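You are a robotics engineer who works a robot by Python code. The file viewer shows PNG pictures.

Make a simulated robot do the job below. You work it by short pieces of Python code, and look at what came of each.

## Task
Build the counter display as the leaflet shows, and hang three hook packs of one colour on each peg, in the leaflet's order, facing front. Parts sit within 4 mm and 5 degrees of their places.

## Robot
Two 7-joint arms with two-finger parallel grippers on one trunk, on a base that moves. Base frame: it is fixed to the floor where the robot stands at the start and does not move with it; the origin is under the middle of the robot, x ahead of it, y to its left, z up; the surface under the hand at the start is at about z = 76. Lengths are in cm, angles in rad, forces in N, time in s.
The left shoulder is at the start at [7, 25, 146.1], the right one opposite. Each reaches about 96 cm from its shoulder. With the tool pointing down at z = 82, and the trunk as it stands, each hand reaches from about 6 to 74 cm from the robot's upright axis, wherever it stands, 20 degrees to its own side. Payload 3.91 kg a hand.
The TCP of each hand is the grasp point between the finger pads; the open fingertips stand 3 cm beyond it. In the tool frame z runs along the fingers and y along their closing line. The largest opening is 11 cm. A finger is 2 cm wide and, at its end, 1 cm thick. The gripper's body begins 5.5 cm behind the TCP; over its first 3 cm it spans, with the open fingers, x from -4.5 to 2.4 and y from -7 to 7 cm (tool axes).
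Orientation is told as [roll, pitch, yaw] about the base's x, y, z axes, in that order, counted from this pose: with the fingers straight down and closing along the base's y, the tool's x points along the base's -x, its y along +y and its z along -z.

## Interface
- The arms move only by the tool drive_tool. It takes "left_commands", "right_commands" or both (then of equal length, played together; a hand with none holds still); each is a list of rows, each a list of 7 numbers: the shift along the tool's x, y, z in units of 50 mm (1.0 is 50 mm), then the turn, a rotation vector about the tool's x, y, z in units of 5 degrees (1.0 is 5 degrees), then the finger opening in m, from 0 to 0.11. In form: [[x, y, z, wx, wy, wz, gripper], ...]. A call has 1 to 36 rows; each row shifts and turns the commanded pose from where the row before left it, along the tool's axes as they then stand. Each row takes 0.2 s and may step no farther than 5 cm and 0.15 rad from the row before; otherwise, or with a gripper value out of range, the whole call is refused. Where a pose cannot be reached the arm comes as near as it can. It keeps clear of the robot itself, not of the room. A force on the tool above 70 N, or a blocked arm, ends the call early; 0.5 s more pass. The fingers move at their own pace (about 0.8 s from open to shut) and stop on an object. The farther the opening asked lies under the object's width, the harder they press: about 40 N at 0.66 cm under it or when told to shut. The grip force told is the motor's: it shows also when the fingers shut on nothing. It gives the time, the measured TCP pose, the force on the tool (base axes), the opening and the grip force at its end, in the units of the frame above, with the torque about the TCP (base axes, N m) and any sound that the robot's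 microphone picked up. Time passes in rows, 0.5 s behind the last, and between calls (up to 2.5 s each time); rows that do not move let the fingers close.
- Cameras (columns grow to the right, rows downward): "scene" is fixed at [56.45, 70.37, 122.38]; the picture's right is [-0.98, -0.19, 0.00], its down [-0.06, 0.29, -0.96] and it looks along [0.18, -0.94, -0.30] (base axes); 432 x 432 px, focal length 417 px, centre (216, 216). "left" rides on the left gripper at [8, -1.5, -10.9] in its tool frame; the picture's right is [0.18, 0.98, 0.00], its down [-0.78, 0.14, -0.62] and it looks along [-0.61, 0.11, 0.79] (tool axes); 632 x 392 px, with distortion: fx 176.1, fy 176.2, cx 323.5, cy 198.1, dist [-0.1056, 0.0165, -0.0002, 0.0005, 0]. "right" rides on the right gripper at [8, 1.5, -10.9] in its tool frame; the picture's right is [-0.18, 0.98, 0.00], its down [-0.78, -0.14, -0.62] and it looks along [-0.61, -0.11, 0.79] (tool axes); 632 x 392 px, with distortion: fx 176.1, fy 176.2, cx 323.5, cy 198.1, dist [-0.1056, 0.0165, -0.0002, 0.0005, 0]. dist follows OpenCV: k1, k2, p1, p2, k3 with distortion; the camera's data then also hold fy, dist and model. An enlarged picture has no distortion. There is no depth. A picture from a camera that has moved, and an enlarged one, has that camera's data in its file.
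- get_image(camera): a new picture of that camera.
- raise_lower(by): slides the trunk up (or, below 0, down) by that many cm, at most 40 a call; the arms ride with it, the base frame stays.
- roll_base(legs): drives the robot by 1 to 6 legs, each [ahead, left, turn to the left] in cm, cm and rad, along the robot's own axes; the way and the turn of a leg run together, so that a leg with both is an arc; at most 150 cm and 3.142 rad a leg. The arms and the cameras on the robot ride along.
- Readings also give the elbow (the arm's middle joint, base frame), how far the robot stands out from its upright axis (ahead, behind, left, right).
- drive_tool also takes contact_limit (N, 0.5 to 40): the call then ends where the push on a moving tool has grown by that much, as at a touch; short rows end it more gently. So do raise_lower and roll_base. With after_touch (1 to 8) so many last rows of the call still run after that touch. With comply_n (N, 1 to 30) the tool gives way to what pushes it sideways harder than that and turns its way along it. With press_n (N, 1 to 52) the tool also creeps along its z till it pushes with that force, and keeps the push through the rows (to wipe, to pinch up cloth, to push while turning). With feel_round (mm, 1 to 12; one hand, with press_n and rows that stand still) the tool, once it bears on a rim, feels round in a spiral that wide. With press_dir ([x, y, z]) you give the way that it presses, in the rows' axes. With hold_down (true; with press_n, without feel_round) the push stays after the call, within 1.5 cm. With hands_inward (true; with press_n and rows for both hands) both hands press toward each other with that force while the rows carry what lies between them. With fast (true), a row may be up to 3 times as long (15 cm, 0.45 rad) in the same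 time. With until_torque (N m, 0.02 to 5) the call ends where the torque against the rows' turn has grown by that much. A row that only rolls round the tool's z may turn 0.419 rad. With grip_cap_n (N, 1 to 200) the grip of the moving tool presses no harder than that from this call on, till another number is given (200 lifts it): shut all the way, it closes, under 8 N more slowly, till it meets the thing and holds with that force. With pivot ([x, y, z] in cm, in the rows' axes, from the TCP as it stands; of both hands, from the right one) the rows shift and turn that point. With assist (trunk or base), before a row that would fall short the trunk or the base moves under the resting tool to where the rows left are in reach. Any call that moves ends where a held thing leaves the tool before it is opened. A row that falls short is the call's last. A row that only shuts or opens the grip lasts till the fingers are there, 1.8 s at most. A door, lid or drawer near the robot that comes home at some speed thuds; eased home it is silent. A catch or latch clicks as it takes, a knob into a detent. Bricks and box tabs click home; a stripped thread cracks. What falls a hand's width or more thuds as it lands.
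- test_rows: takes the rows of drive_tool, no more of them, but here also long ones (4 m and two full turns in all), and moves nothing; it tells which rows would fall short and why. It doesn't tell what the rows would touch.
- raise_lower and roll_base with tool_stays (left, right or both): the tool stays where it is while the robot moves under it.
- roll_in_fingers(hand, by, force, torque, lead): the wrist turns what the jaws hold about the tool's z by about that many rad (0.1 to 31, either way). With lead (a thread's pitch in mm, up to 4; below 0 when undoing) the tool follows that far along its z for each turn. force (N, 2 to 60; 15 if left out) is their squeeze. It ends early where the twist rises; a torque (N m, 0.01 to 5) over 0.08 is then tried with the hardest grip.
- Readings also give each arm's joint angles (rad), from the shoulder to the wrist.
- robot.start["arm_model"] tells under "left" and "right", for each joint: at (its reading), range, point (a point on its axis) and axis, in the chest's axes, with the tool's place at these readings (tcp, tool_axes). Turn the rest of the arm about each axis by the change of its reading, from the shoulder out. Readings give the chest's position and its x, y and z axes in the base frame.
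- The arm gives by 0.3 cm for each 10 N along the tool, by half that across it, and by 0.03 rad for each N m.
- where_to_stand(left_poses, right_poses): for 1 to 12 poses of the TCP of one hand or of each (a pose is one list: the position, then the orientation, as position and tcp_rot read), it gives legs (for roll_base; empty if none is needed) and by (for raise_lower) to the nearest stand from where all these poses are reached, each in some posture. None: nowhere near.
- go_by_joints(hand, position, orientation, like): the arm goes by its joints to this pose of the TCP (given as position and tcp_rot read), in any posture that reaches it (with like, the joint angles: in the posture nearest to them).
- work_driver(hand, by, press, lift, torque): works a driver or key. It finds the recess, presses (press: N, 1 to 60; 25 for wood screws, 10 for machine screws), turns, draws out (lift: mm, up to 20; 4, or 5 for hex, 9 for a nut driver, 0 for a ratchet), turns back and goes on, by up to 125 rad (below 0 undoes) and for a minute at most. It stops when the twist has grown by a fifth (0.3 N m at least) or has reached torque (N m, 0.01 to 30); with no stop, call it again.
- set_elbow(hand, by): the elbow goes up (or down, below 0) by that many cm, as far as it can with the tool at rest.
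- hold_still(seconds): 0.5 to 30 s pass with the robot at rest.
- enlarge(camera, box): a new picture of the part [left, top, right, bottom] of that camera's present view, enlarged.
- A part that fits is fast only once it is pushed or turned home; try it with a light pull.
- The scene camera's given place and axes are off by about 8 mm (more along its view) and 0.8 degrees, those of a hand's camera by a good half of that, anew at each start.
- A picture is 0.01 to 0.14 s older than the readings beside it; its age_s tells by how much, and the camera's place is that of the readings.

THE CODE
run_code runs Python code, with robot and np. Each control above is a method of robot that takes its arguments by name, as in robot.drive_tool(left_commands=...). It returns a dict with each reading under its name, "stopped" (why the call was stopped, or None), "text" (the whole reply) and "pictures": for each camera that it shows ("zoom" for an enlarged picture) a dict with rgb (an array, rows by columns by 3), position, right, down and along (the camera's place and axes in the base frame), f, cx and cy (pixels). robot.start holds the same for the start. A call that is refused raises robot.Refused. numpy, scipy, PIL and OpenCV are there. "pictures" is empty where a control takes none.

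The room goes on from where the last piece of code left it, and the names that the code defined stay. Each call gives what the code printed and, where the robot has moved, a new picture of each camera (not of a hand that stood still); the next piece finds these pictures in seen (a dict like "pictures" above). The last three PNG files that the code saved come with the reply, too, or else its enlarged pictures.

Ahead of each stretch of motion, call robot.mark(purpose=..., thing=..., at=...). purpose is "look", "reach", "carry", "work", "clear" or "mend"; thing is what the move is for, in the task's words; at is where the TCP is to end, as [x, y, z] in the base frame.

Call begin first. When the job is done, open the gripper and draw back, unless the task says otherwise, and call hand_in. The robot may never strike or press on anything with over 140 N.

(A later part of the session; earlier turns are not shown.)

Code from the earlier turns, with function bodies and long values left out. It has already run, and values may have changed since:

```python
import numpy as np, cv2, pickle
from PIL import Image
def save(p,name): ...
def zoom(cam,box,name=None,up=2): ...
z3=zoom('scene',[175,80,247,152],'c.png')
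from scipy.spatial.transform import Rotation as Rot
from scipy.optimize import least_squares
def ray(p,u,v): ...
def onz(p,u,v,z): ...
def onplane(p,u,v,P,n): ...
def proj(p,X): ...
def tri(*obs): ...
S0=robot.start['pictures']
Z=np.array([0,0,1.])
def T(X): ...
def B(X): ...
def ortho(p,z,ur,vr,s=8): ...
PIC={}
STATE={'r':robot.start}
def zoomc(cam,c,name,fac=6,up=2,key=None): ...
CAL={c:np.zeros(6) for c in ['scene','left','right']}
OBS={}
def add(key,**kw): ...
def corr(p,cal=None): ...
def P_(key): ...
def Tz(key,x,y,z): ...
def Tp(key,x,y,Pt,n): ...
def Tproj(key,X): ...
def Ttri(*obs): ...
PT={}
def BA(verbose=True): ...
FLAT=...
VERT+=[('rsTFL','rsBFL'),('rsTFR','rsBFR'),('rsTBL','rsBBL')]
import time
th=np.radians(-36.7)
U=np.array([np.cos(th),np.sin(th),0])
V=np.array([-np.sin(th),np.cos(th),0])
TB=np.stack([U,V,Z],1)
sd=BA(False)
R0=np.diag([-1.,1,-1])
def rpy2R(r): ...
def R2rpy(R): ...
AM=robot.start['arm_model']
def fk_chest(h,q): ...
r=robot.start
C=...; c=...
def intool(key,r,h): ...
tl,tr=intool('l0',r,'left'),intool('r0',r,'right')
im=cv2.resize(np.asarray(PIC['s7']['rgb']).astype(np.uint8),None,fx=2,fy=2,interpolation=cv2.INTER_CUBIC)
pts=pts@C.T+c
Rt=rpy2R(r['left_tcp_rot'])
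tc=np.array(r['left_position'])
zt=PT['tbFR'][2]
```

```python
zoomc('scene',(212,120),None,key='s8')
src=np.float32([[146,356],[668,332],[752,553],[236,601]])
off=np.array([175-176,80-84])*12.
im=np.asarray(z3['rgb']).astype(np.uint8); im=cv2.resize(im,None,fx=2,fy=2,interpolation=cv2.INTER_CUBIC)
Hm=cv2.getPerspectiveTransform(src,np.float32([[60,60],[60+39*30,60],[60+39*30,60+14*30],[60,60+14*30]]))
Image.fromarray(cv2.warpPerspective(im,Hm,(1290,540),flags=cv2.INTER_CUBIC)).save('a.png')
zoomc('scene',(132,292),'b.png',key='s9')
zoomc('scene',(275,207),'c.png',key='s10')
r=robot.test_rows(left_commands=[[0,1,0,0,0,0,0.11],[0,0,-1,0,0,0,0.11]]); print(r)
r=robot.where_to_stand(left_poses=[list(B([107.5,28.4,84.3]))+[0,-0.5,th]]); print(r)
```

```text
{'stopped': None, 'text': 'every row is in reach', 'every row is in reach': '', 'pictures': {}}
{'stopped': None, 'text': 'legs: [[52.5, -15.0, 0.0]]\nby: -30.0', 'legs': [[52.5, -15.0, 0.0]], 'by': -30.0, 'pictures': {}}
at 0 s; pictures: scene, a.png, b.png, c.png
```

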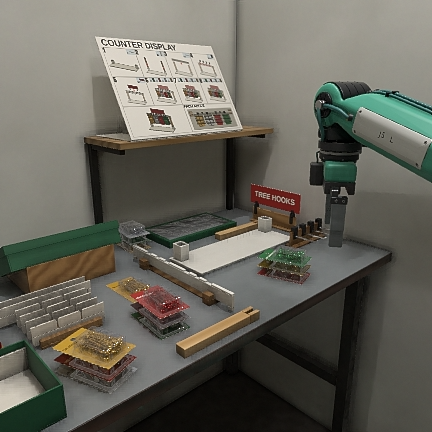

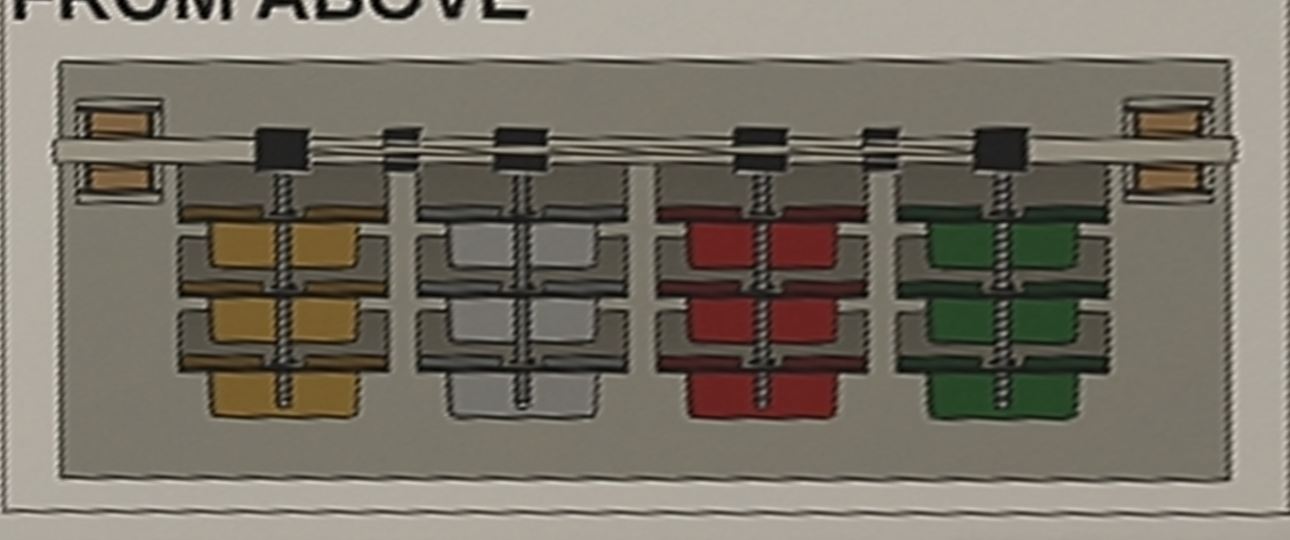

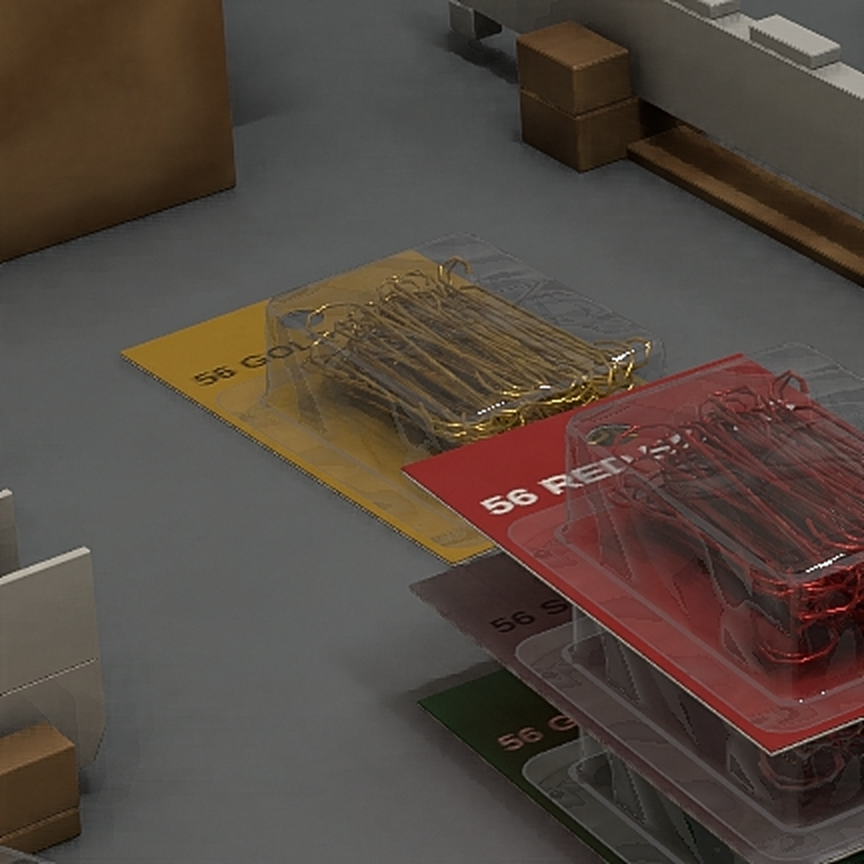

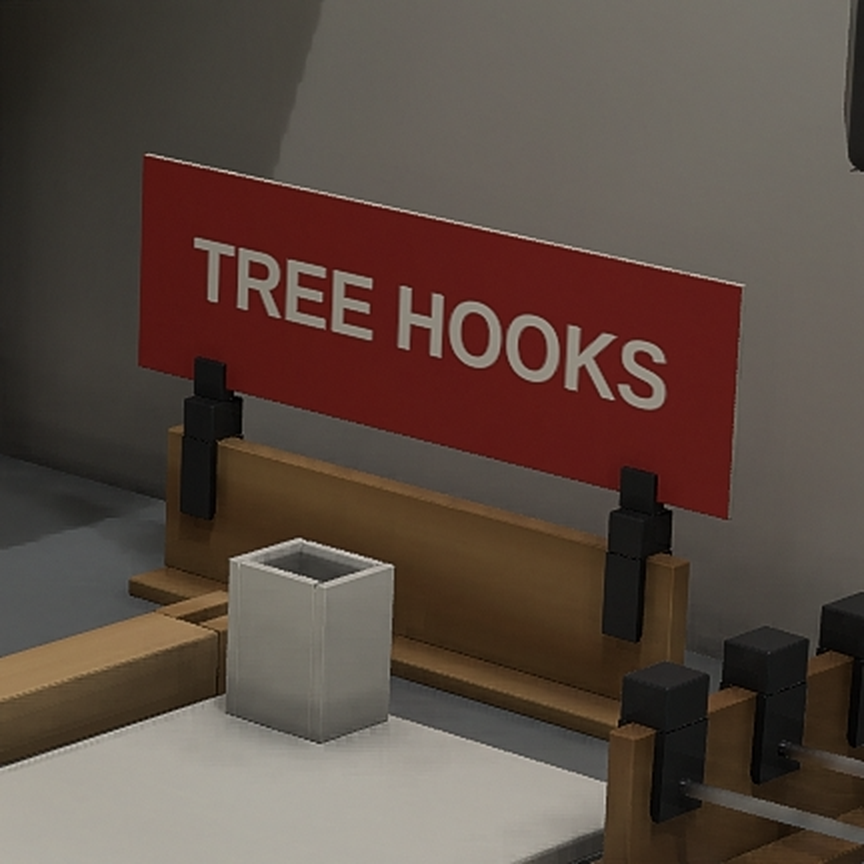

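```python
def Rx(a): c,s=np.cos(a),np.sin(a); return np.array([[1,0,0],[0,c,-s],[0,s,c]])
def Ry(a): c,s=np.cos(a),np.sin(a); return np.array([[c,0,s],[0,1,0],[-s,0,c]])
def Rz(a): c,s=np.cos(a),np.sin(a); return np.array([[c,-s,0],[s,c,0],[0,0,1]])
rad=np.radians
LIM=np.array(AM['left']['range'])
SG={'left':1,'right':-1}
LU=np.array([2.0,0,-40.]); LF=np.array([-1.9,0,-37.]); LT=19.05
def fk(h,q,st):
    # st=(u,v,heading,zchest) in table frame
    s=SG[h]; Rb=Rz(st[2]); S=np.array([st[0],st[1],st[3]])+Rb@np.array([7.0,25*s,0])
    R1=Rb@Ry(-q[0]); R2=R1@Rx(s*q[1]); R3=R2@Rz(s*q[2]); E=S+R3@LU
    R4=R3@Ry(-q[3]); W=E+R4@LF; R5=R4@Rz(s*q[4]); R6=R5@Ry(-q[5]); R7=R6@Rz(s*q[6])
    p=W+R7@np.array([0,0,-LT])
    ax=np.array([-Rb[:,1],s*R1[:,0],s*R2[:,2],-R3[:,1],s*R4[:,2],-R5[:,1],s*R6[:,2]])
    return dict(p=p,R=R7@R0,S=S,E=E,W=W,ax=ax,R4=R4)
def ik(h,p,R,st,psi):
    s=SG[h]; Rb=Rz(st[2]); S=np.array([st[0],st[1],st[3]])+Rb@np.array([7.0,25*s,0])
    W=p-LT*R[:,2]; d=Rb.T@(W-S); D=np.linalg.norm(d)
    a,b=np.linalg.norm(LU),np.linalg.norm(LF); c=(D*D-a*a-b*b)/(2*a*b)
    if abs(c)>1: return []
    q4=np.arccos(c)+np.arctan2(LU[0],-LU[2])-np.arctan2(LF[0],-LF[2])
    w=LU+Ry(-q4)@LF; n=d/D
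    e0=np.array([0,0,-1.])+np.array([-0.3,0,0]); e0=e0-n*(e0@n); e0/=np.linalg.norm(e0); e1=np.cross(n,e0)*s
    e=np.cos(psi)*e0+np.sin(psi)*e1
    wn=w/np.linalg.norm(w); le=LU-wn*(LU@wn); le/=np.linalg.norm(le)
    R3=np.stack([n,e,np.cross(n,e)],1)@np.stack([wn,le,np.cross(wn,le)],1).T
    q2=s*np.arcsin(-R3[1,2]); q1=-np.arctan2(R3[0,2],R3[2,2]); q3=s*np.arctan2(R3[1,0],R3[1,1])
    M=(Rb@R3@Ry(-q4)).T@R@R0.T; out=[]
    for sg in (1,-1):
        b_=sg*np.arccos(np.clip(M[2,2],-1,1)); a_=np.arctan2(sg*M[1,2],sg*M[0,2]); c_=np.arctan2(sg*M[2,1],-sg*M[2,0])
        out.append(np.array([q1,q2,q3,q4,s*a_,-b_,s*c_]))
    return out
def margin(q): return float(np.min(np.minimum(q-LIM[:,0],LIM[:,1]-q)))
def stand(r):
    c=T(np.array(r['chest position'])); a=T(np.array(r['chest axes'][0])); hd=np.arctan2(a[1],a[0])
    c=c-Rz(hd)@np.array([0.4,-0.1,0]); return (c[0],c[1],hd,c[2])
def pose(r,h): return T(np.array(r[h+'_position'])), TB.T@rpy2R(r[h+'_tcp_rot'])
r=robot.start; st=stand(r); print(st)
for h in SG:
    f=fk(h,r[h+'_joint angles'],st); print(f['p'],pose(r,h)[0],f['E'],T(np.array(r[h+'_elbow'])))
    best=min(((np.abs(q-r[h+'_joint angles']).max(),np.degrees(ps),q) for ps in rad(np.arange(-180,180,1.)) for q in ik(h,*pose(r,h),st,ps)),key=lambda x:x[0]); print(best)
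ZT=76.39
BOX={'wallR':([15,-60,0],[130,-25,250]),'wallL':([-100,101,0],[130,130,250]),'wallB':([120,-60,0],[150,130,250]),'table':([53.2,-25,70],[120,101,ZT]),
 'shelf':([97.9,-22.8,107.3],[120,36.5,109.1]),'brkL':([100,31.5,105.2],[120,34.5,107.3]),'brkR':([100,-21,105.2],[120,-18,107.3]),'leaf':([98.8,-10,109],[120,33,114]),'leaf2':([100,-10,114],[120,33,138]),
 'base':([78,-11.9,ZT],[92.1,27.2,77.4]),'sockL':([87.5,23.6,ZT],[91,26.5,81.85]),'sockR':([87.6,-11.2,ZT],[91,-8.2,81.85]),'tray':([99.6,-7,ZT],[115,21.4,79]),
 'lid':([95,38,ZT],[120,68,91]),'divid':([73,55,ZT],[90,80,82]),'box':([53,72,ZT],[72,100,83.5]),
 'hdr':([83,-18.8,ZT],[103,-17.2,90.6]),'pegs':([67,-23,ZT],[77.5,-5.5,82.5]),'railH':([60,31,ZT],[99.6,36.5,80.9]),
 'A':([58.3,5,ZT],[72,15.4,83.3]),'B':([61.5,44,ZT],[74,51,83.3]),'C':([55,59,ZT],[69,69.5,83.3]),'D':([104.3,24.9,ZT],[116.4,31.9,83.3]),'E':([79,42,ZT],[91,49,78.7])}
BUILT={'postL':([88,24,ZT],[90.5,26,97.4]),'postR':([88,-10.7,ZT],[90.5,-8.7,97.4]),'rail':([88.8,-12.1,93.3],[89.7,27.4,97.7])}
def spheres(h,f,g=5.0):
    P=[];Rr=[];N=[]
    def ad(n,p,r): P.append(p);Rr.append(r);N.append(n)
    for t in np.linspace(0,1,7): ad('upper',f['S']+t*(f['E']-f['S']),9-2.5*min(1,3*t))
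    for t in np.linspace(0,0.88,12): ad('fore',f['E']+t*(f['W']-f['E']),6-1.7*min(1,2*t))
    for t in (-1.8,0,1.8): ad('wrist',f['W']+t*f['ax'][5],3.9)
    L=[]
    for z in (-16,-13.5): L.append(('flange',(0,0,z),3.7))
    for y in (-4.3,-2.2,0,2.2,4.3):
        for x in (-0.9,0.9):
            for z in (-9.4,-7.2): L.append(('body',(x,y,z),1.9))
    for y in (-1.2,1.2):
        for z in (-9.8,-8): L.append(('bbox',(-3.3,y,z),1.4))
    L.append(('cam',(8,-1.5*SG[h],-10.9),2.2)); L.append(('cam',(5,-1*SG[h],-12),2.0))
    for s in (-1,1):
        for x in (-0.5,0.5):
            for z in (2.5,1.5,0.5): L.append(('fing',(x,s*(g/2+0.5),z),0.55))
        for z in (-0.8,-2,-3.2,-4.5): L.append(('fing',(0,s*(g/2+0.7),z),1.1))
    for n,c,r_ in L: ad(n,f['p']+f['R']@np.array(c),r_)
    return np.array(P),np.array(Rr),N
def clear(h,f,boxes,g=5.0,skip=(),allres=False):
    P,Rr,N=spheres(h,f,g); names=list(boxes); lo=np.array([boxes[n][0] for n in names]); hi=np.array([boxes[n][1] for n in names])
    d=np.maximum(lo[None]-P[:,None],P[:,None]-hi[None]); D=np.linalg.norm(np.maximum(d,0),axis=2)+np.minimum(d.max(2),0)-Rr[:,None]
    for i,n in enumerate(N):
        if n in skip: D[i]=99
    if allres: return D,N,names
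    i,j=np.unravel_index(D.argmin(),D.shape); return round(float(D[i,j]),1),N[i],names[j]
def Rtool(z,x):
    z=np.array(z,float);z/=np.linalg.norm(z);x=np.array(x,float);x=x-z*(x@z);x/=np.linalg.norm(x);return np.stack([x,np.cross(z,x),z],1)
def scan(h,p,R,st,boxes,g=5,skip=('fing',),mm=0.08,cl=0.7):
    out=[]
    for ps in range(-40,140,10):
        for k,q in enumerate(ik(h,np.array(p,float),R,st,rad(ps))):
            if margin(q)>mm and q[3]>0.45:
                c=clear(h,fk(h,q,st),boxes,g,skip); out.append((ps,k,q,c))
    return out
def summ(o,cl=0.7):
    ok=[x for x in o if x[3][0]>cl]
    s=' '.join(f"b{k}[{min(x[0] for x in ok if x[1]==k)},{max(x[0] for x in ok if x[1]==k)}]" for k in (0,1) if any(x[1]==k for x in ok))
    return (s or '--')+(' %s'%(max(o,key=lambda x:x[3][0])[3],) if o else ' unreach')
def S_(a): return np.sin(rad(a))
def C_(a): return np.cos(rad(a))
def without(d,*k): return {a:b for a,b in d.items() if a not in k}
B1=dict(without(BOX,'railH'),**BUILT); B2=dict(without(B1,'hdr'),hdr2=([88.5,-2.4,97],[90,17.7,105.5]))
KP=[('post2 pick','right',[95.4,-7,79.6],Rtool([0,S_(8),-C_(8)],[0,1,0]),BOX),
('post2 put','right',[89.3,-8.4,90.5],Rtool([0,-C_(8),-S_(8)],[0,0,-1]),BOX),
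('post1 pick','left',[55.9,38,79.2],Rtool([0,S_(25),-C_(25)],[0,1,0]),BOX),
('post1 put','left',[89.3,26,90.5],Rtool([0,-C_(25),-S_(25)],[0,0,-1]),BOX),
('rail pickL','left',[79.8,33.7,81],Rtool([0,0,-1],[-1,0,0]),BOX),
('rail putL','left',[89.3,7.7,101],Rtool([0,0,-1],[0,1,0]),B1),
('rail pickR','right',[79.8,33.7,81],Rtool([0,0,-1],[-1,0,0]),BOX),
('rail putR','right',[89.3,7.7,101],Rtool([0,0,-1],[0,-1,0]),B1),
('peg4 pick','right',[75.6,-20.3,84.3],Rtool([0,-S_(20),-C_(20)],[0,1,0]),B1),
('peg put l','right',[89.3,20.3,101],Rtool([0,-S_(20),-C_(20)],[0,1,0]),B1),
('peg put r','right',[89.3,-3.7,101],Rtool([0,-S_(20),-C_(20)],[0,1,0]),B1),
('hdr pick','right',[83.5,-18,90.5],Rtool([S_(45),0,-C_(45)],[-1,0,0]),B1),
('hdr put','right',[89.3,-2,107],Rtool([0,S_(45),-C_(45)],[0,-1,0]),B1)]
for sx,nm in [(1,'camtop'),(-1,'cambot')]:
    KP+=[(nm+' D1','left',[107.5,28.4,84.3],Rtool([S_(30),0,-C_(30)],[sx,0,0]),B2),
    (nm+' C','left',[60.5,63.5,82],Rtool([0,0,-1],[sx*0.95,sx*0.3,0]),B2),
    (nm+' B','left',[66.5,47.5,82],Rtool([0,0,-1],[sx,0,0]),B2),
    (nm+' A L','left',[64,10,82],Rtool([0,0,-1],[sx*0.95,sx*0.3,0]),B2),
    (nm+' A R','right',[64,10,82],Rtool([0,0,-1],[sx*0.95,sx*0.3,0]),B2),
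    (nm+' gold L','left',[82,19.7,91],Rtool([1,0,-0.2],[0,0,sx]),B2),
    (nm+' green L','left',[82,-4.3,91],Rtool([1,0,-0.2],[0,0,sx]),B2),
    (nm+' green L near','left',[75,-4.3,91],Rtool([1,0,-0.2],[0,0,sx]),B2),
    (nm+' gold R','right',[82,19.7,91],Rtool([1,0,-0.2],[0,0,sx]),B2),
    (nm+' green R','right',[82,-4.3,91],Rtool([1,0,-0.2],[0,0,sx]),B2)]
for st in [(28,28,rad(-15),130),(30,30,rad(-25),132)]:
    print(st)
    for n,h,p,R,bx in KP: print('  ',n,summ(scan(h,p,R,st,bx)))
```

```text
(np.float64(0.11429009516680794), np.float64(0.09766152848876569), np.float64(0.640535835481919), np.float64(146.06))
[ 40.84  28.62 101.08] [ 41.01  28.63 101.01] [  6.07  38.47 111.85] [  5.89  38.24 111.69]
(np.float64(0.009721241109579504), np.float64(38.0), array([ 0.52,  0.09, -0.89,  1.59,  0.46, -1.84,  0.94]))
[ 61.5  -10.44 101.2 ] [ 61.76 -10.34 100.96] [ 27.84 -18.   106.72] [ 27.84 -18.15 106.83]
(np.float64(0.013020422455747083), np.float64(-3.0000000000000004), array([ 0.07,  0.13,  0.45,  1.87,  0.09, -1.99, -0.42]))
(28, 28, np.float64(-0.2617993877991494), 130)
   post2 pick b0[-40,130] b1[-40,130] (2.9, 'body', 'sockR')
   post2 put b0[0,130] b1[0,130] (4.5, 'cam', 'base')
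   post1 pick b0[-20,120] b1[-20,120] (2.5, 'body', 'railH')
   post1 put b0[-30,130] b1[-30,130] (2.4, 'body', 'lid')
   rail pickL b0[-20,130] b1[30,130] (5.4, 'body', 'railH')
   rail putL b0[50,130] b1[50,130] (2.4, 'body', 'shelf')
   rail pickR b0[30,120] b1[40,120] (5.4, 'body', 'railH')
   rail putR b0[50,130] b1[50,130] (2.4, 'body', 'shelf')
   peg4 pick b0[-30,30] b1[-30,-10] (1.2, 'body', 'hdr')
   peg put l b0[80,130] b1[80,130] (2.4, 'body', 'shelf')
   peg put r b0[130,130] b1[130,130] (2.4, 'upper', 'wallR')
   hdr pick b0[-30,30] b1[10,10] (0.8, 'body', 'wallR')
   hdr put b0[20,30] b1[20,30] (3.0, 'body', 'shelf')
   camtop D1 -- (0.6, 'wrist', 'brkL')
   camtop C b0[-20,110] b1[20,110] (4.0, 'body', 'C')
   camtop B b0[10,120] b1[30,120] (4.0, 'body', 'B')
   camtop A L b0[0,130] b1[40,130] (4.0, 'body', 'A')
   camtop A R b0[-10,130] b1[40,130] (4.0, 'body', 'A')
   camtop gold L b0[-10,130] b1[-10,90] (5.5, 'bbox', 'A')
   camtop green L b0[40,100] b1[40,80] (5.4, 'bbox', 'pegs')
   camtop green L near b0[40,90] b1[40,80] (5.5, 'bbox', 'pegs')
   camtop gold R b0[-10,130] b1[-10,110] (5.5, 'bbox', 'A')
   camtop green R b0[-20,40] b1[-20,40] (5.4, 'bbox', 'pegs')
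   cambot D1 -- (0.6, 'wrist', 'brkL')
   cambot C b0[-20,110] b1[20,110] (4.0, 'body', 'C')
   cambot B b0[-20,120] b1[30,120] (4.0, 'body', 'B')
   cambot A L b0[0,130] b1[40,130] (4.0, 'body', 'A')
   cambot A R b0[-10,130] b1[40,130] (4.0, 'body', 'A')
   cambot gold L b0[-10,130] b1[-10,90] (1.2, 'cam', 'A')
   cambot green L -- (0.6, 'cam', 'pegs')
   cambot green L near b0[40,90] b1[40,80] (2.9, 'cam', 'pegs')
   cambot gold R b0[-10,130] b1[-10,110] (3.9, 'cam', 'A')
   cambot green R b0[-20,40] b1[-20,40] (1.7, 'cam', 'pegs')
(30, 30, np.float64(-0.4363323129985824), 132)
   post2 pick -- unreach
   post2 put b0[20,130] b1[20,130] (4.5, 'cam', 'base')
   post1 pick b0[-30,120] b1[-30,120] (2.5, 'body', 'railH')
   post1 put b0[-30,120] b1[-30,120] (2.4, 'body', 'lid')
   rail pickL b0[-20,120] b1[30,120] (5.4, 'body', 'railH')
   rail putL b0[50,130] b1[50,50] (2.4, 'body', 'shelf')
   rail pickR b0[60,80] b1[60,80] (5.4, 'body', 'railH')
   rail putR b0[50,130] b1[50,130] (2.4, 'body', 'shelf')
   peg4 pick b0[-20,40] b1[-20,-10] (1.2, 'body', 'hdr')
   peg put l b0[70,120] b1[70,120] (2.4, 'body', 'shelf')
   peg put r b0[60,130] b1[60,130] (2.4, 'body', 'shelf')
   hdr pick b0[-20,30] b1[10,10] (0.8, 'body', 'wallR')
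   hdr put b0[20,40] b1[20,40] (3.0, 'body', 'shelf')
   camtop D1 -- (0.5, 'wrist', 'brkL')
   camtop C b0[20,60] b1[20,60] (4.0, 'body', 'C')
   camtop B b0[0,120] b1[40,120] (4.0, 'body', 'B')
   camtop A L b0[-10,130] b1[40,130] (4.0, 'body', 'A')
   camtop A R b0[-10,130] b1[40,130] (4.0, 'body', 'A')
   camtop gold L b0[-20,80] b1[-20,80] (5.5, 'bbox', 'A')
   camtop green L b0[20,120] b1[20,80] (5.4, 'bbox', 'pegs')
   camtop green L near b0[20,110] b1[20,80] (5.5, 'bbox', 'pegs')
   camtop gold R b0[-10,130] b1[-10,120] (5.5, 'bbox', 'A')
   camtop green R b0[-20,50] b1[-20,50] (5.4, 'bbox', 'pegs')
   cambot D1 -- (0.5, 'wrist', 'brkL')
   cambot C b0[0,60] b1[20,60] (4.0, 'body', 'C')
   cambot B b0[-10,120] b1[40,120] (4.0, 'body', 'B')
   cambot A L b0[-10,130] b1[40,130] (4.0, 'body', 'A')
   cambot A R b0[-10,130] b1[40,130] (4.0, 'body', 'A')
   cambot gold L b0[-20,80] b1[-20,80] (1.2, 'cam', 'A')
   cambot green L -- (0.6, 'cam', 'pegs')
   cambot green L near b0[20,110] b1[20,80] (2.9, 'cam', 'pegs')
   cambot gold R b0[-10,130] b1[-10,120] (3.9, 'cam', 'A')
   cambot green R b0[-20,50] b1[-20,50] (1.7, 'cam', 'pegs')
at 0 s; pictures: none, as the robot has not moved
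```

```python
import itertools
def quick(h,p,R,st):
    n=[]
    for ps in range(-10,71,10):
        qs=ik(h,np.array(p,float),R,st,rad(ps))
        if qs and margin(qs[0])>0.1 and qs[0][3]>0.5:
            f=fk(h,qs[0],st)
            if f['E'][1]>-25+6.5+3: n.append(ps)
    return n
sel=[k for k in KP if not k[0].startswith('cambot') and k[0] not in('rail pickR','rail putR','camtop A R','camtop gold R','camtop green R')]
res=[]
t0=time.time()
for st in itertools.product([30,34,38,42],[26,30,34,38],rad([-25,-15,-5]),[136,140,144,148]):
    w=[len(quick(h,p,R,st)) for n,h,p,R,bx in sel]
    res.append((min(w),sum(w),st,w))
res.sort(key=lambda x:(-x[0],-x[1])); print(time.time()-t0,[k[0] for k in sel])
for x in res[:10]: print(x[0],x[1],x[2][:2],np.degrees(x[2][2]),x[2][3],x[3])
res.sort(key=lambda x:(-min(x[3][:11]),-sum(x[3][:11])))
for x in res[:6]: print('build',x[2][:2],np.degrees(x[2][2]),x[2][3],x[3])
res.sort(key=lambda x:(-min(x[3][11:]),-sum(x[3][11:])))
for x in res[:6]: print('packs',x[2][:2],np.degrees(x[2][2]),x[2][3],x[3])
```

```text
4.290361404418945 ['post2 pick', 'post2 put', 'post1 pick', 'post1 put', 'rail pickL', 'rail putL', 'peg4 pick', 'peg put l', 'peg put r', 'hdr pick', 'hdr put', 'camtop D1', 'camtop C', 'camtop B', 'camtop A L', 'camtop gold L', 'camtop green L', 'camtop green L near']
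0 119 (42, 38) -25.0 148 [0, 9, 9, 9, 9, 7, 9, 4, 9, 8, 4, 9, 8, 9, 7, 9, 0, 0]
0 117 (42, 34) -14.999999999999998 148 [9, 9, 9, 9, 9, 6, 7, 3, 7, 7, 2, 9, 6, 9, 7, 9, 0, 0]
0 116 (30, 38) -25.0 148 [0, 0, 9, 9, 9, 7, 9, 4, 9, 9, 9, 9, 8, 9, 7, 9, 0, 0]
0 115 (34, 38) -25.0 148 [0, 0, 9, 9, 9, 7, 9, 6, 9, 8, 7, 9, 8, 9, 7, 9, 0, 0]
0 114 (30, 38) -25.0 144 [0, 0, 9, 9, 9, 7, 9, 5, 8, 8, 8, 9, 8, 9, 7, 9, 0, 0]
0 114 (34, 38) -25.0 144 [0, 0, 9, 9, 9, 7, 9, 6, 9, 8, 6, 9, 8, 9, 7, 9, 0, 0]
0 114 (38, 38) -25.0 144 [0, 9, 9, 9, 9, 7, 8, 2, 9, 7, 4, 9, 7, 9, 7, 9, 0, 0]
0 113 (38, 38) -25.0 148 [0, 0, 9, 9, 9, 7, 9, 6, 9, 8, 5, 9, 8, 9, 7, 9, 0, 0]
0 113 (38, 38) -14.999999999999998 148 [0, 9, 9, 9, 9, 4, 8, 5, 9, 8, 4, 9, 8, 9, 5, 8, 0, 0]
0 112 (42, 38) -25.0 144 [0, 9, 9, 9, 9, 7, 8, 1, 9, 8, 3, 9, 7, 9, 7, 8, 0, 0]
build (42, 34) -14.999999999999998 148 [9, 9, 9, 9, 9, 6, 7, 3, 7, 7, 2, 9, 6, 9, 7, 9, 0, 0]
build (38, 26) -5.0 148 [8, 6, 9, 9, 9, 6, 5, 2, 2, 5, 2, 9, 6, 7, 9, 9, 0, 0]
build (42, 30) -14.999999999999998 148 [9, 7, 9, 9, 9, 7, 6, 1, 6, 6, 2, 9, 5, 8, 9, 9, 0, 0]
build (42, 38) -14.999999999999998 144 [9, 8, 9, 9, 9, 5, 7, 1, 4, 7, 2, 9, 8, 9, 6, 9, 0, 0]
build (38, 34) -5.0 148 [9, 8, 9, 9, 9, 1, 7, 2, 7, 6, 2, 8, 7, 8, 5, 9, 0, 0]
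build (38, 34) -14.999999999999998 144 [9, 8, 9, 9, 9, 6, 6, 1, 3, 6, 2, 9, 7, 9, 7, 9, 0, 0]
packs (30, 30) -25.0 136 [0, 0, 4, 9, 9, 3, 6, 1, 3, 5, 2, 9, 5, 7, 9, 9, 5, 5]
packs (30, 26) -25.0 140 [0, 0, 9, 9, 9, 4, 5, 0, 7, 5, 3, 9, 4, 7, 9, 9, 7, 7]
packs (30, 26) -25.0 144 [0, 0, 9, 9, 9, 9, 5, 0, 7, 5, 4, 9, 4, 7, 9, 9, 6, 6]
packs (34, 26) -25.0 144 [0, 0, 9, 9, 9, 5, 5, 0, 6, 5, 3, 9, 4, 7, 9, 9, 6, 6]
packs (30, 26) -25.0 148 [0, 0, 9, 9, 9, 9, 6, 0, 7, 5, 6, 9, 6, 7, 9, 9, 4, 5]
packs (34, 26) -25.0 148 [0, 0, 9, 9, 9, 8, 6, 0, 6, 5, 4, 9, 5, 7, 9, 9, 5, 4]
at 0 s; pictures: none, as the robot has not moved
```

```python
LOG=[]
def rec(r):
    STATE['r']=r; LOG.append({k:v for k,v in r.items() if k!='pictures'}); return r
def show(r,hs=('left','right')):
    print('t',r['t'],'stopped:',r['stopped'],'stand',np.array(stand(r))*[1,1,180/np.pi,1])
    for h in hs:
        if h+'_position' not in r: continue
        p,R=pose(r,h); print(h,p,'z',np.round(R[:,2],3).tolist(),'x',np.round(R[:,0],3).tolist(),'gap',r[h+'_finger_gap'],'gf',r[h+'_grip_force'],'F',T(np.array(r[h+'_contact_force'])),'Tq',T(np.array(r[h+'_torque'])),'\n    q',r[h+'_joint angles'],'E',T(np.array(r[h+'_elbow'])))
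def leg_to(tgt):
    st=stand(STATE['r']); d=Rz(-st[2])@np.array([tgt[0]-st[0],tgt[1]-st[1],0]); a=tgt[2]-st[2]
    if abs(a)<1e-4: return [d[0],d[1],0.]
    w=Rz(-a/2)@d*(a/2)/np.sin(a/2); return [float(w[0]),float(w[1]),float(a)]
rec(robot.start)
leg=leg_to((39.5,35,rad(-12))); print(leg)
robot.mark(purpose='reach',thing='posts of the counter display',at=list(robot.start['right_position']))
r=rec(robot.roll_base(legs=[leg],tool_stays='right'))
print(r['text']); show(r)
```

```text
[47.35190123742029, 26.46009312550489, -0.8499753457212385]
t: 11.1
left_position: [83.78, -34.97, 100.96]
left_tcp_rot: [0.002, 0.005, -0.867]
left_contact_force: [-0.4, 0.2, 0.3]
left_torque: [-0.02, 0.0, 0.02]
left_finger_gap: 11.01
left_grip_force: 0.0
left_joint angles: [0.515, 0.093, -0.894, 1.595, 0.466, -1.841, 0.939]
left_elbow: [91.43, 0.57, 111.96]
right_position: [42.29, -45.49, 101.0]
right_tcp_rot: [0.001, 0.002, -0.021]
right_contact_force: [-0.2, 0.4, -0.4]
right_torque: [-0.01, 0.0, -0.04]
right_finger_gap: 10.99
right_grip_force: 0.2
right_joint angles: [-0.34, 0.25, 0.314, 2.21, 0.353, -1.925, -0.946]
right_elbow: [22.89, -15.81, 109.18]
trunk travel left (down, up): [-89.6, 4.4]
robot x, y, heading: [52.5, 4.09, -0.867]
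stands out: [55.6, 29.0, 34.5, 47.2]
chest position: [52.67, 3.73, 146.05]
chest axes: [[0.6469, -0.7625, -0.0026], [0.7626, 0.6469, 0.0009], [0.001, -0.0026, 1.0]]
t 11.1 stopped: None stand [ 39.63  34.65 -12.99 146.05]
left [ 88.07  22.03 100.96] z [-0.004, 0.003, -1.0] x [-0.974, 0.225, 0.005] gap 11.01 gf 0.0 F [-0.44 -0.08  0.3 ] Tq [-0.02 -0.01  0.02] 
    q [0.515, 0.093, -0.894, 1.595, 0.466, -1.841, 0.939] E [ 72.97  55.1  111.96]
right [ 61.09 -11.2  101.  ] z [-0.002, -0.0, -1.0] x [-0.814, -0.581, 0.002] gap 10.99 gf 0.2 F [-0.4  0.2 -0.4] Tq [-0.01 -0.01 -0.04] 
    q [-0.34, 0.25, 0.314, 2.21, 0.353, -1.925, -0.946] E [ 27.8    1.   109.18]
at 11 s; pictures: scene, right, left
```

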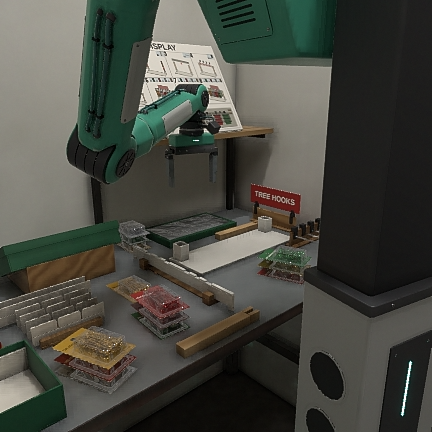

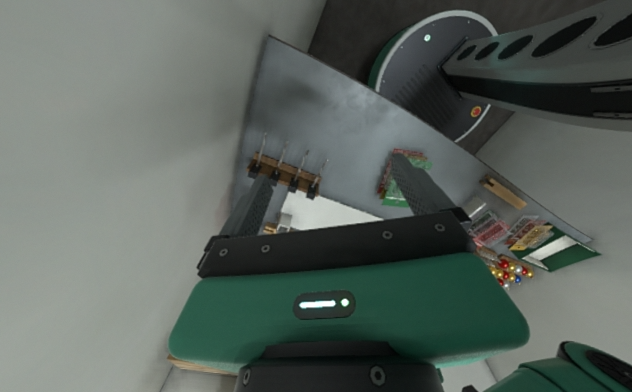

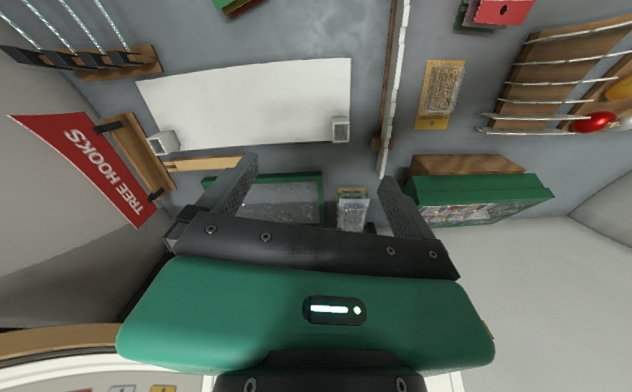

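```python
PIC['l5']=dict(seen['left'],cam='left',up=2); PIC['r5']=dict(seen['right'],cam='right',up=2)
zoomc('left',(362,140),'a.png',key='l6')
zoomc('left',(185,150),'b.png',fac=5,key='l7')
zoomc('left',(385,200),'c.png',fac=5,key='l8')
```

```text
at 11 s; pictures: a.png, b.png, c.png
```

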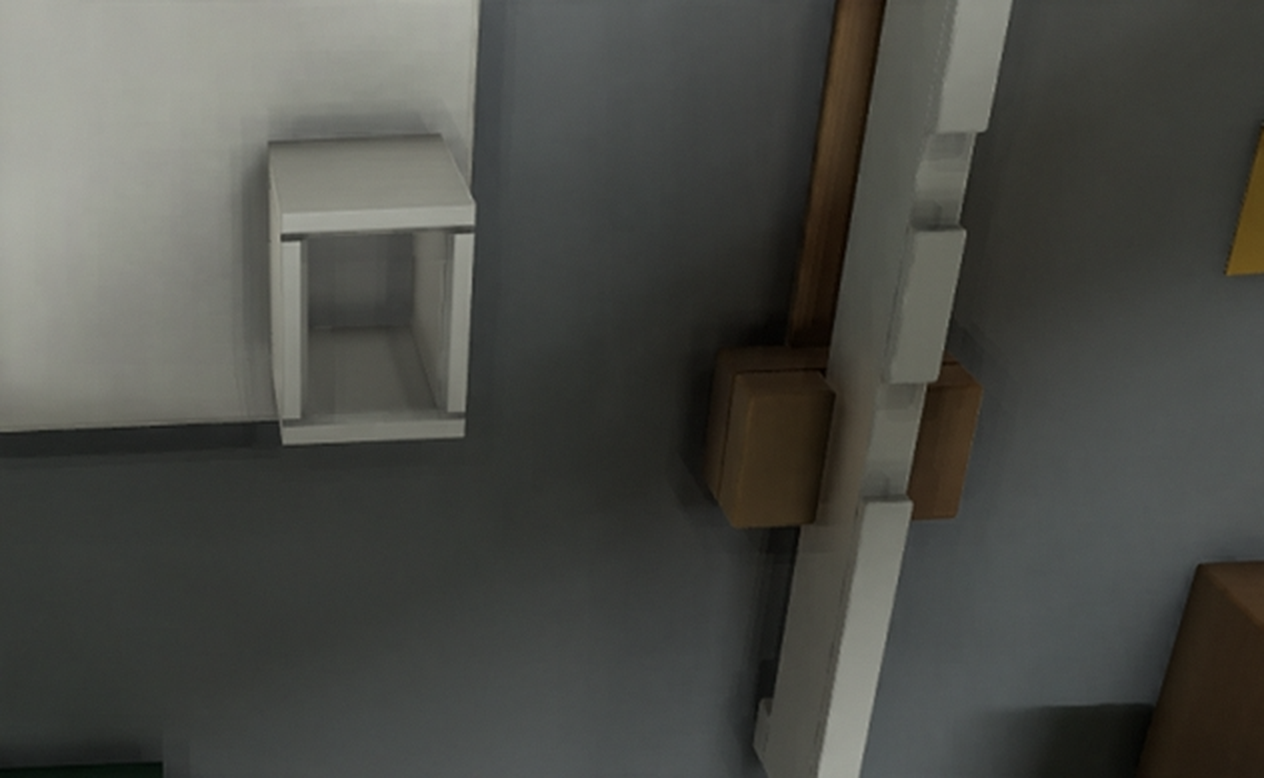

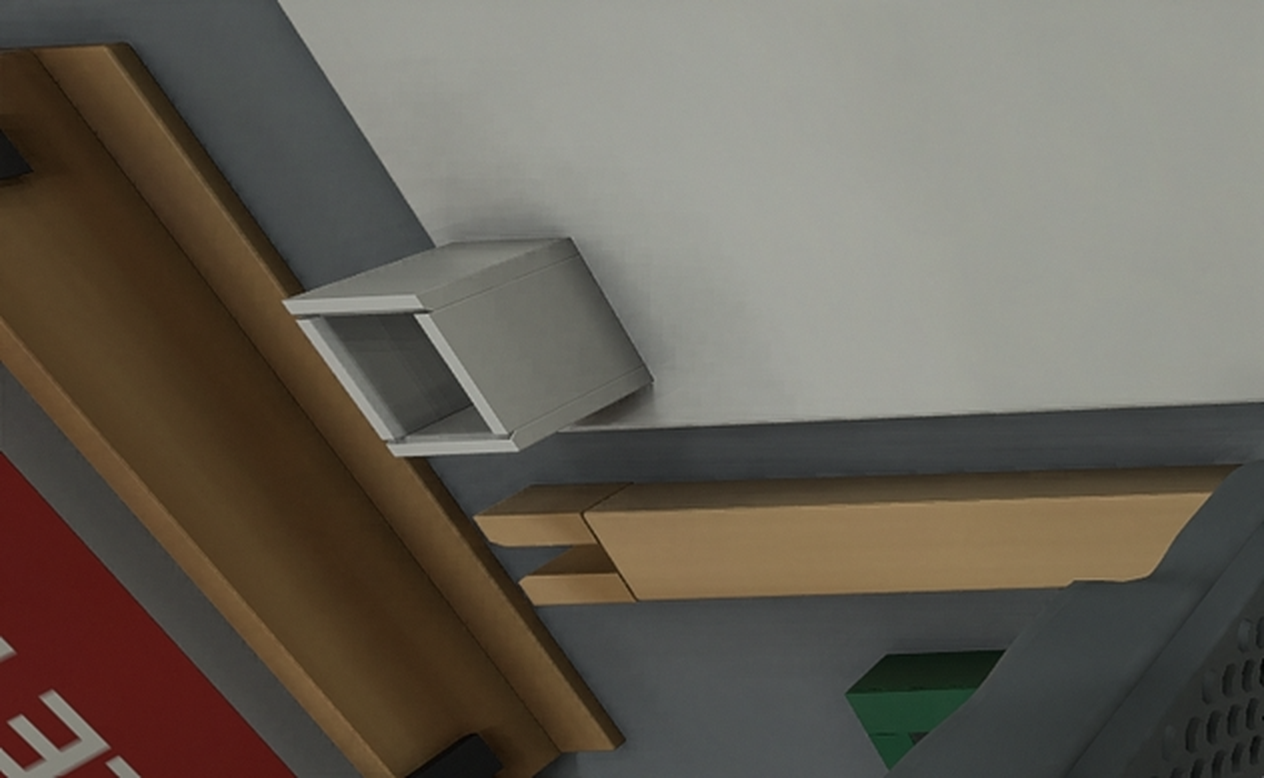

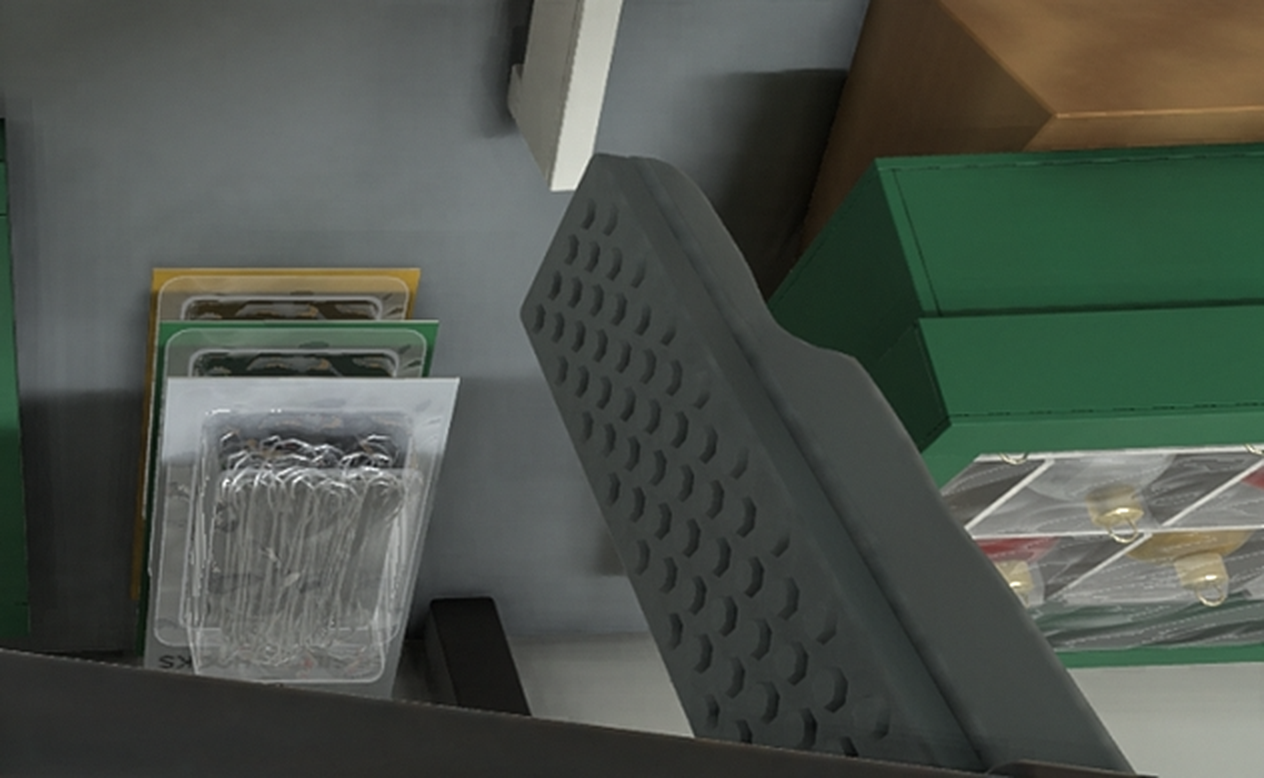

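```python
zoomc('left',(85,150),'a.png',fac=3.2,key='l9')
zoomc('left',(95,45),'b.png',fac=4,key='l10')
zoomc('left',(400,85),'c.png',fac=2.2,key='l11')
```

```text
at 11 s; pictures: a.png, b.png, c.png
```

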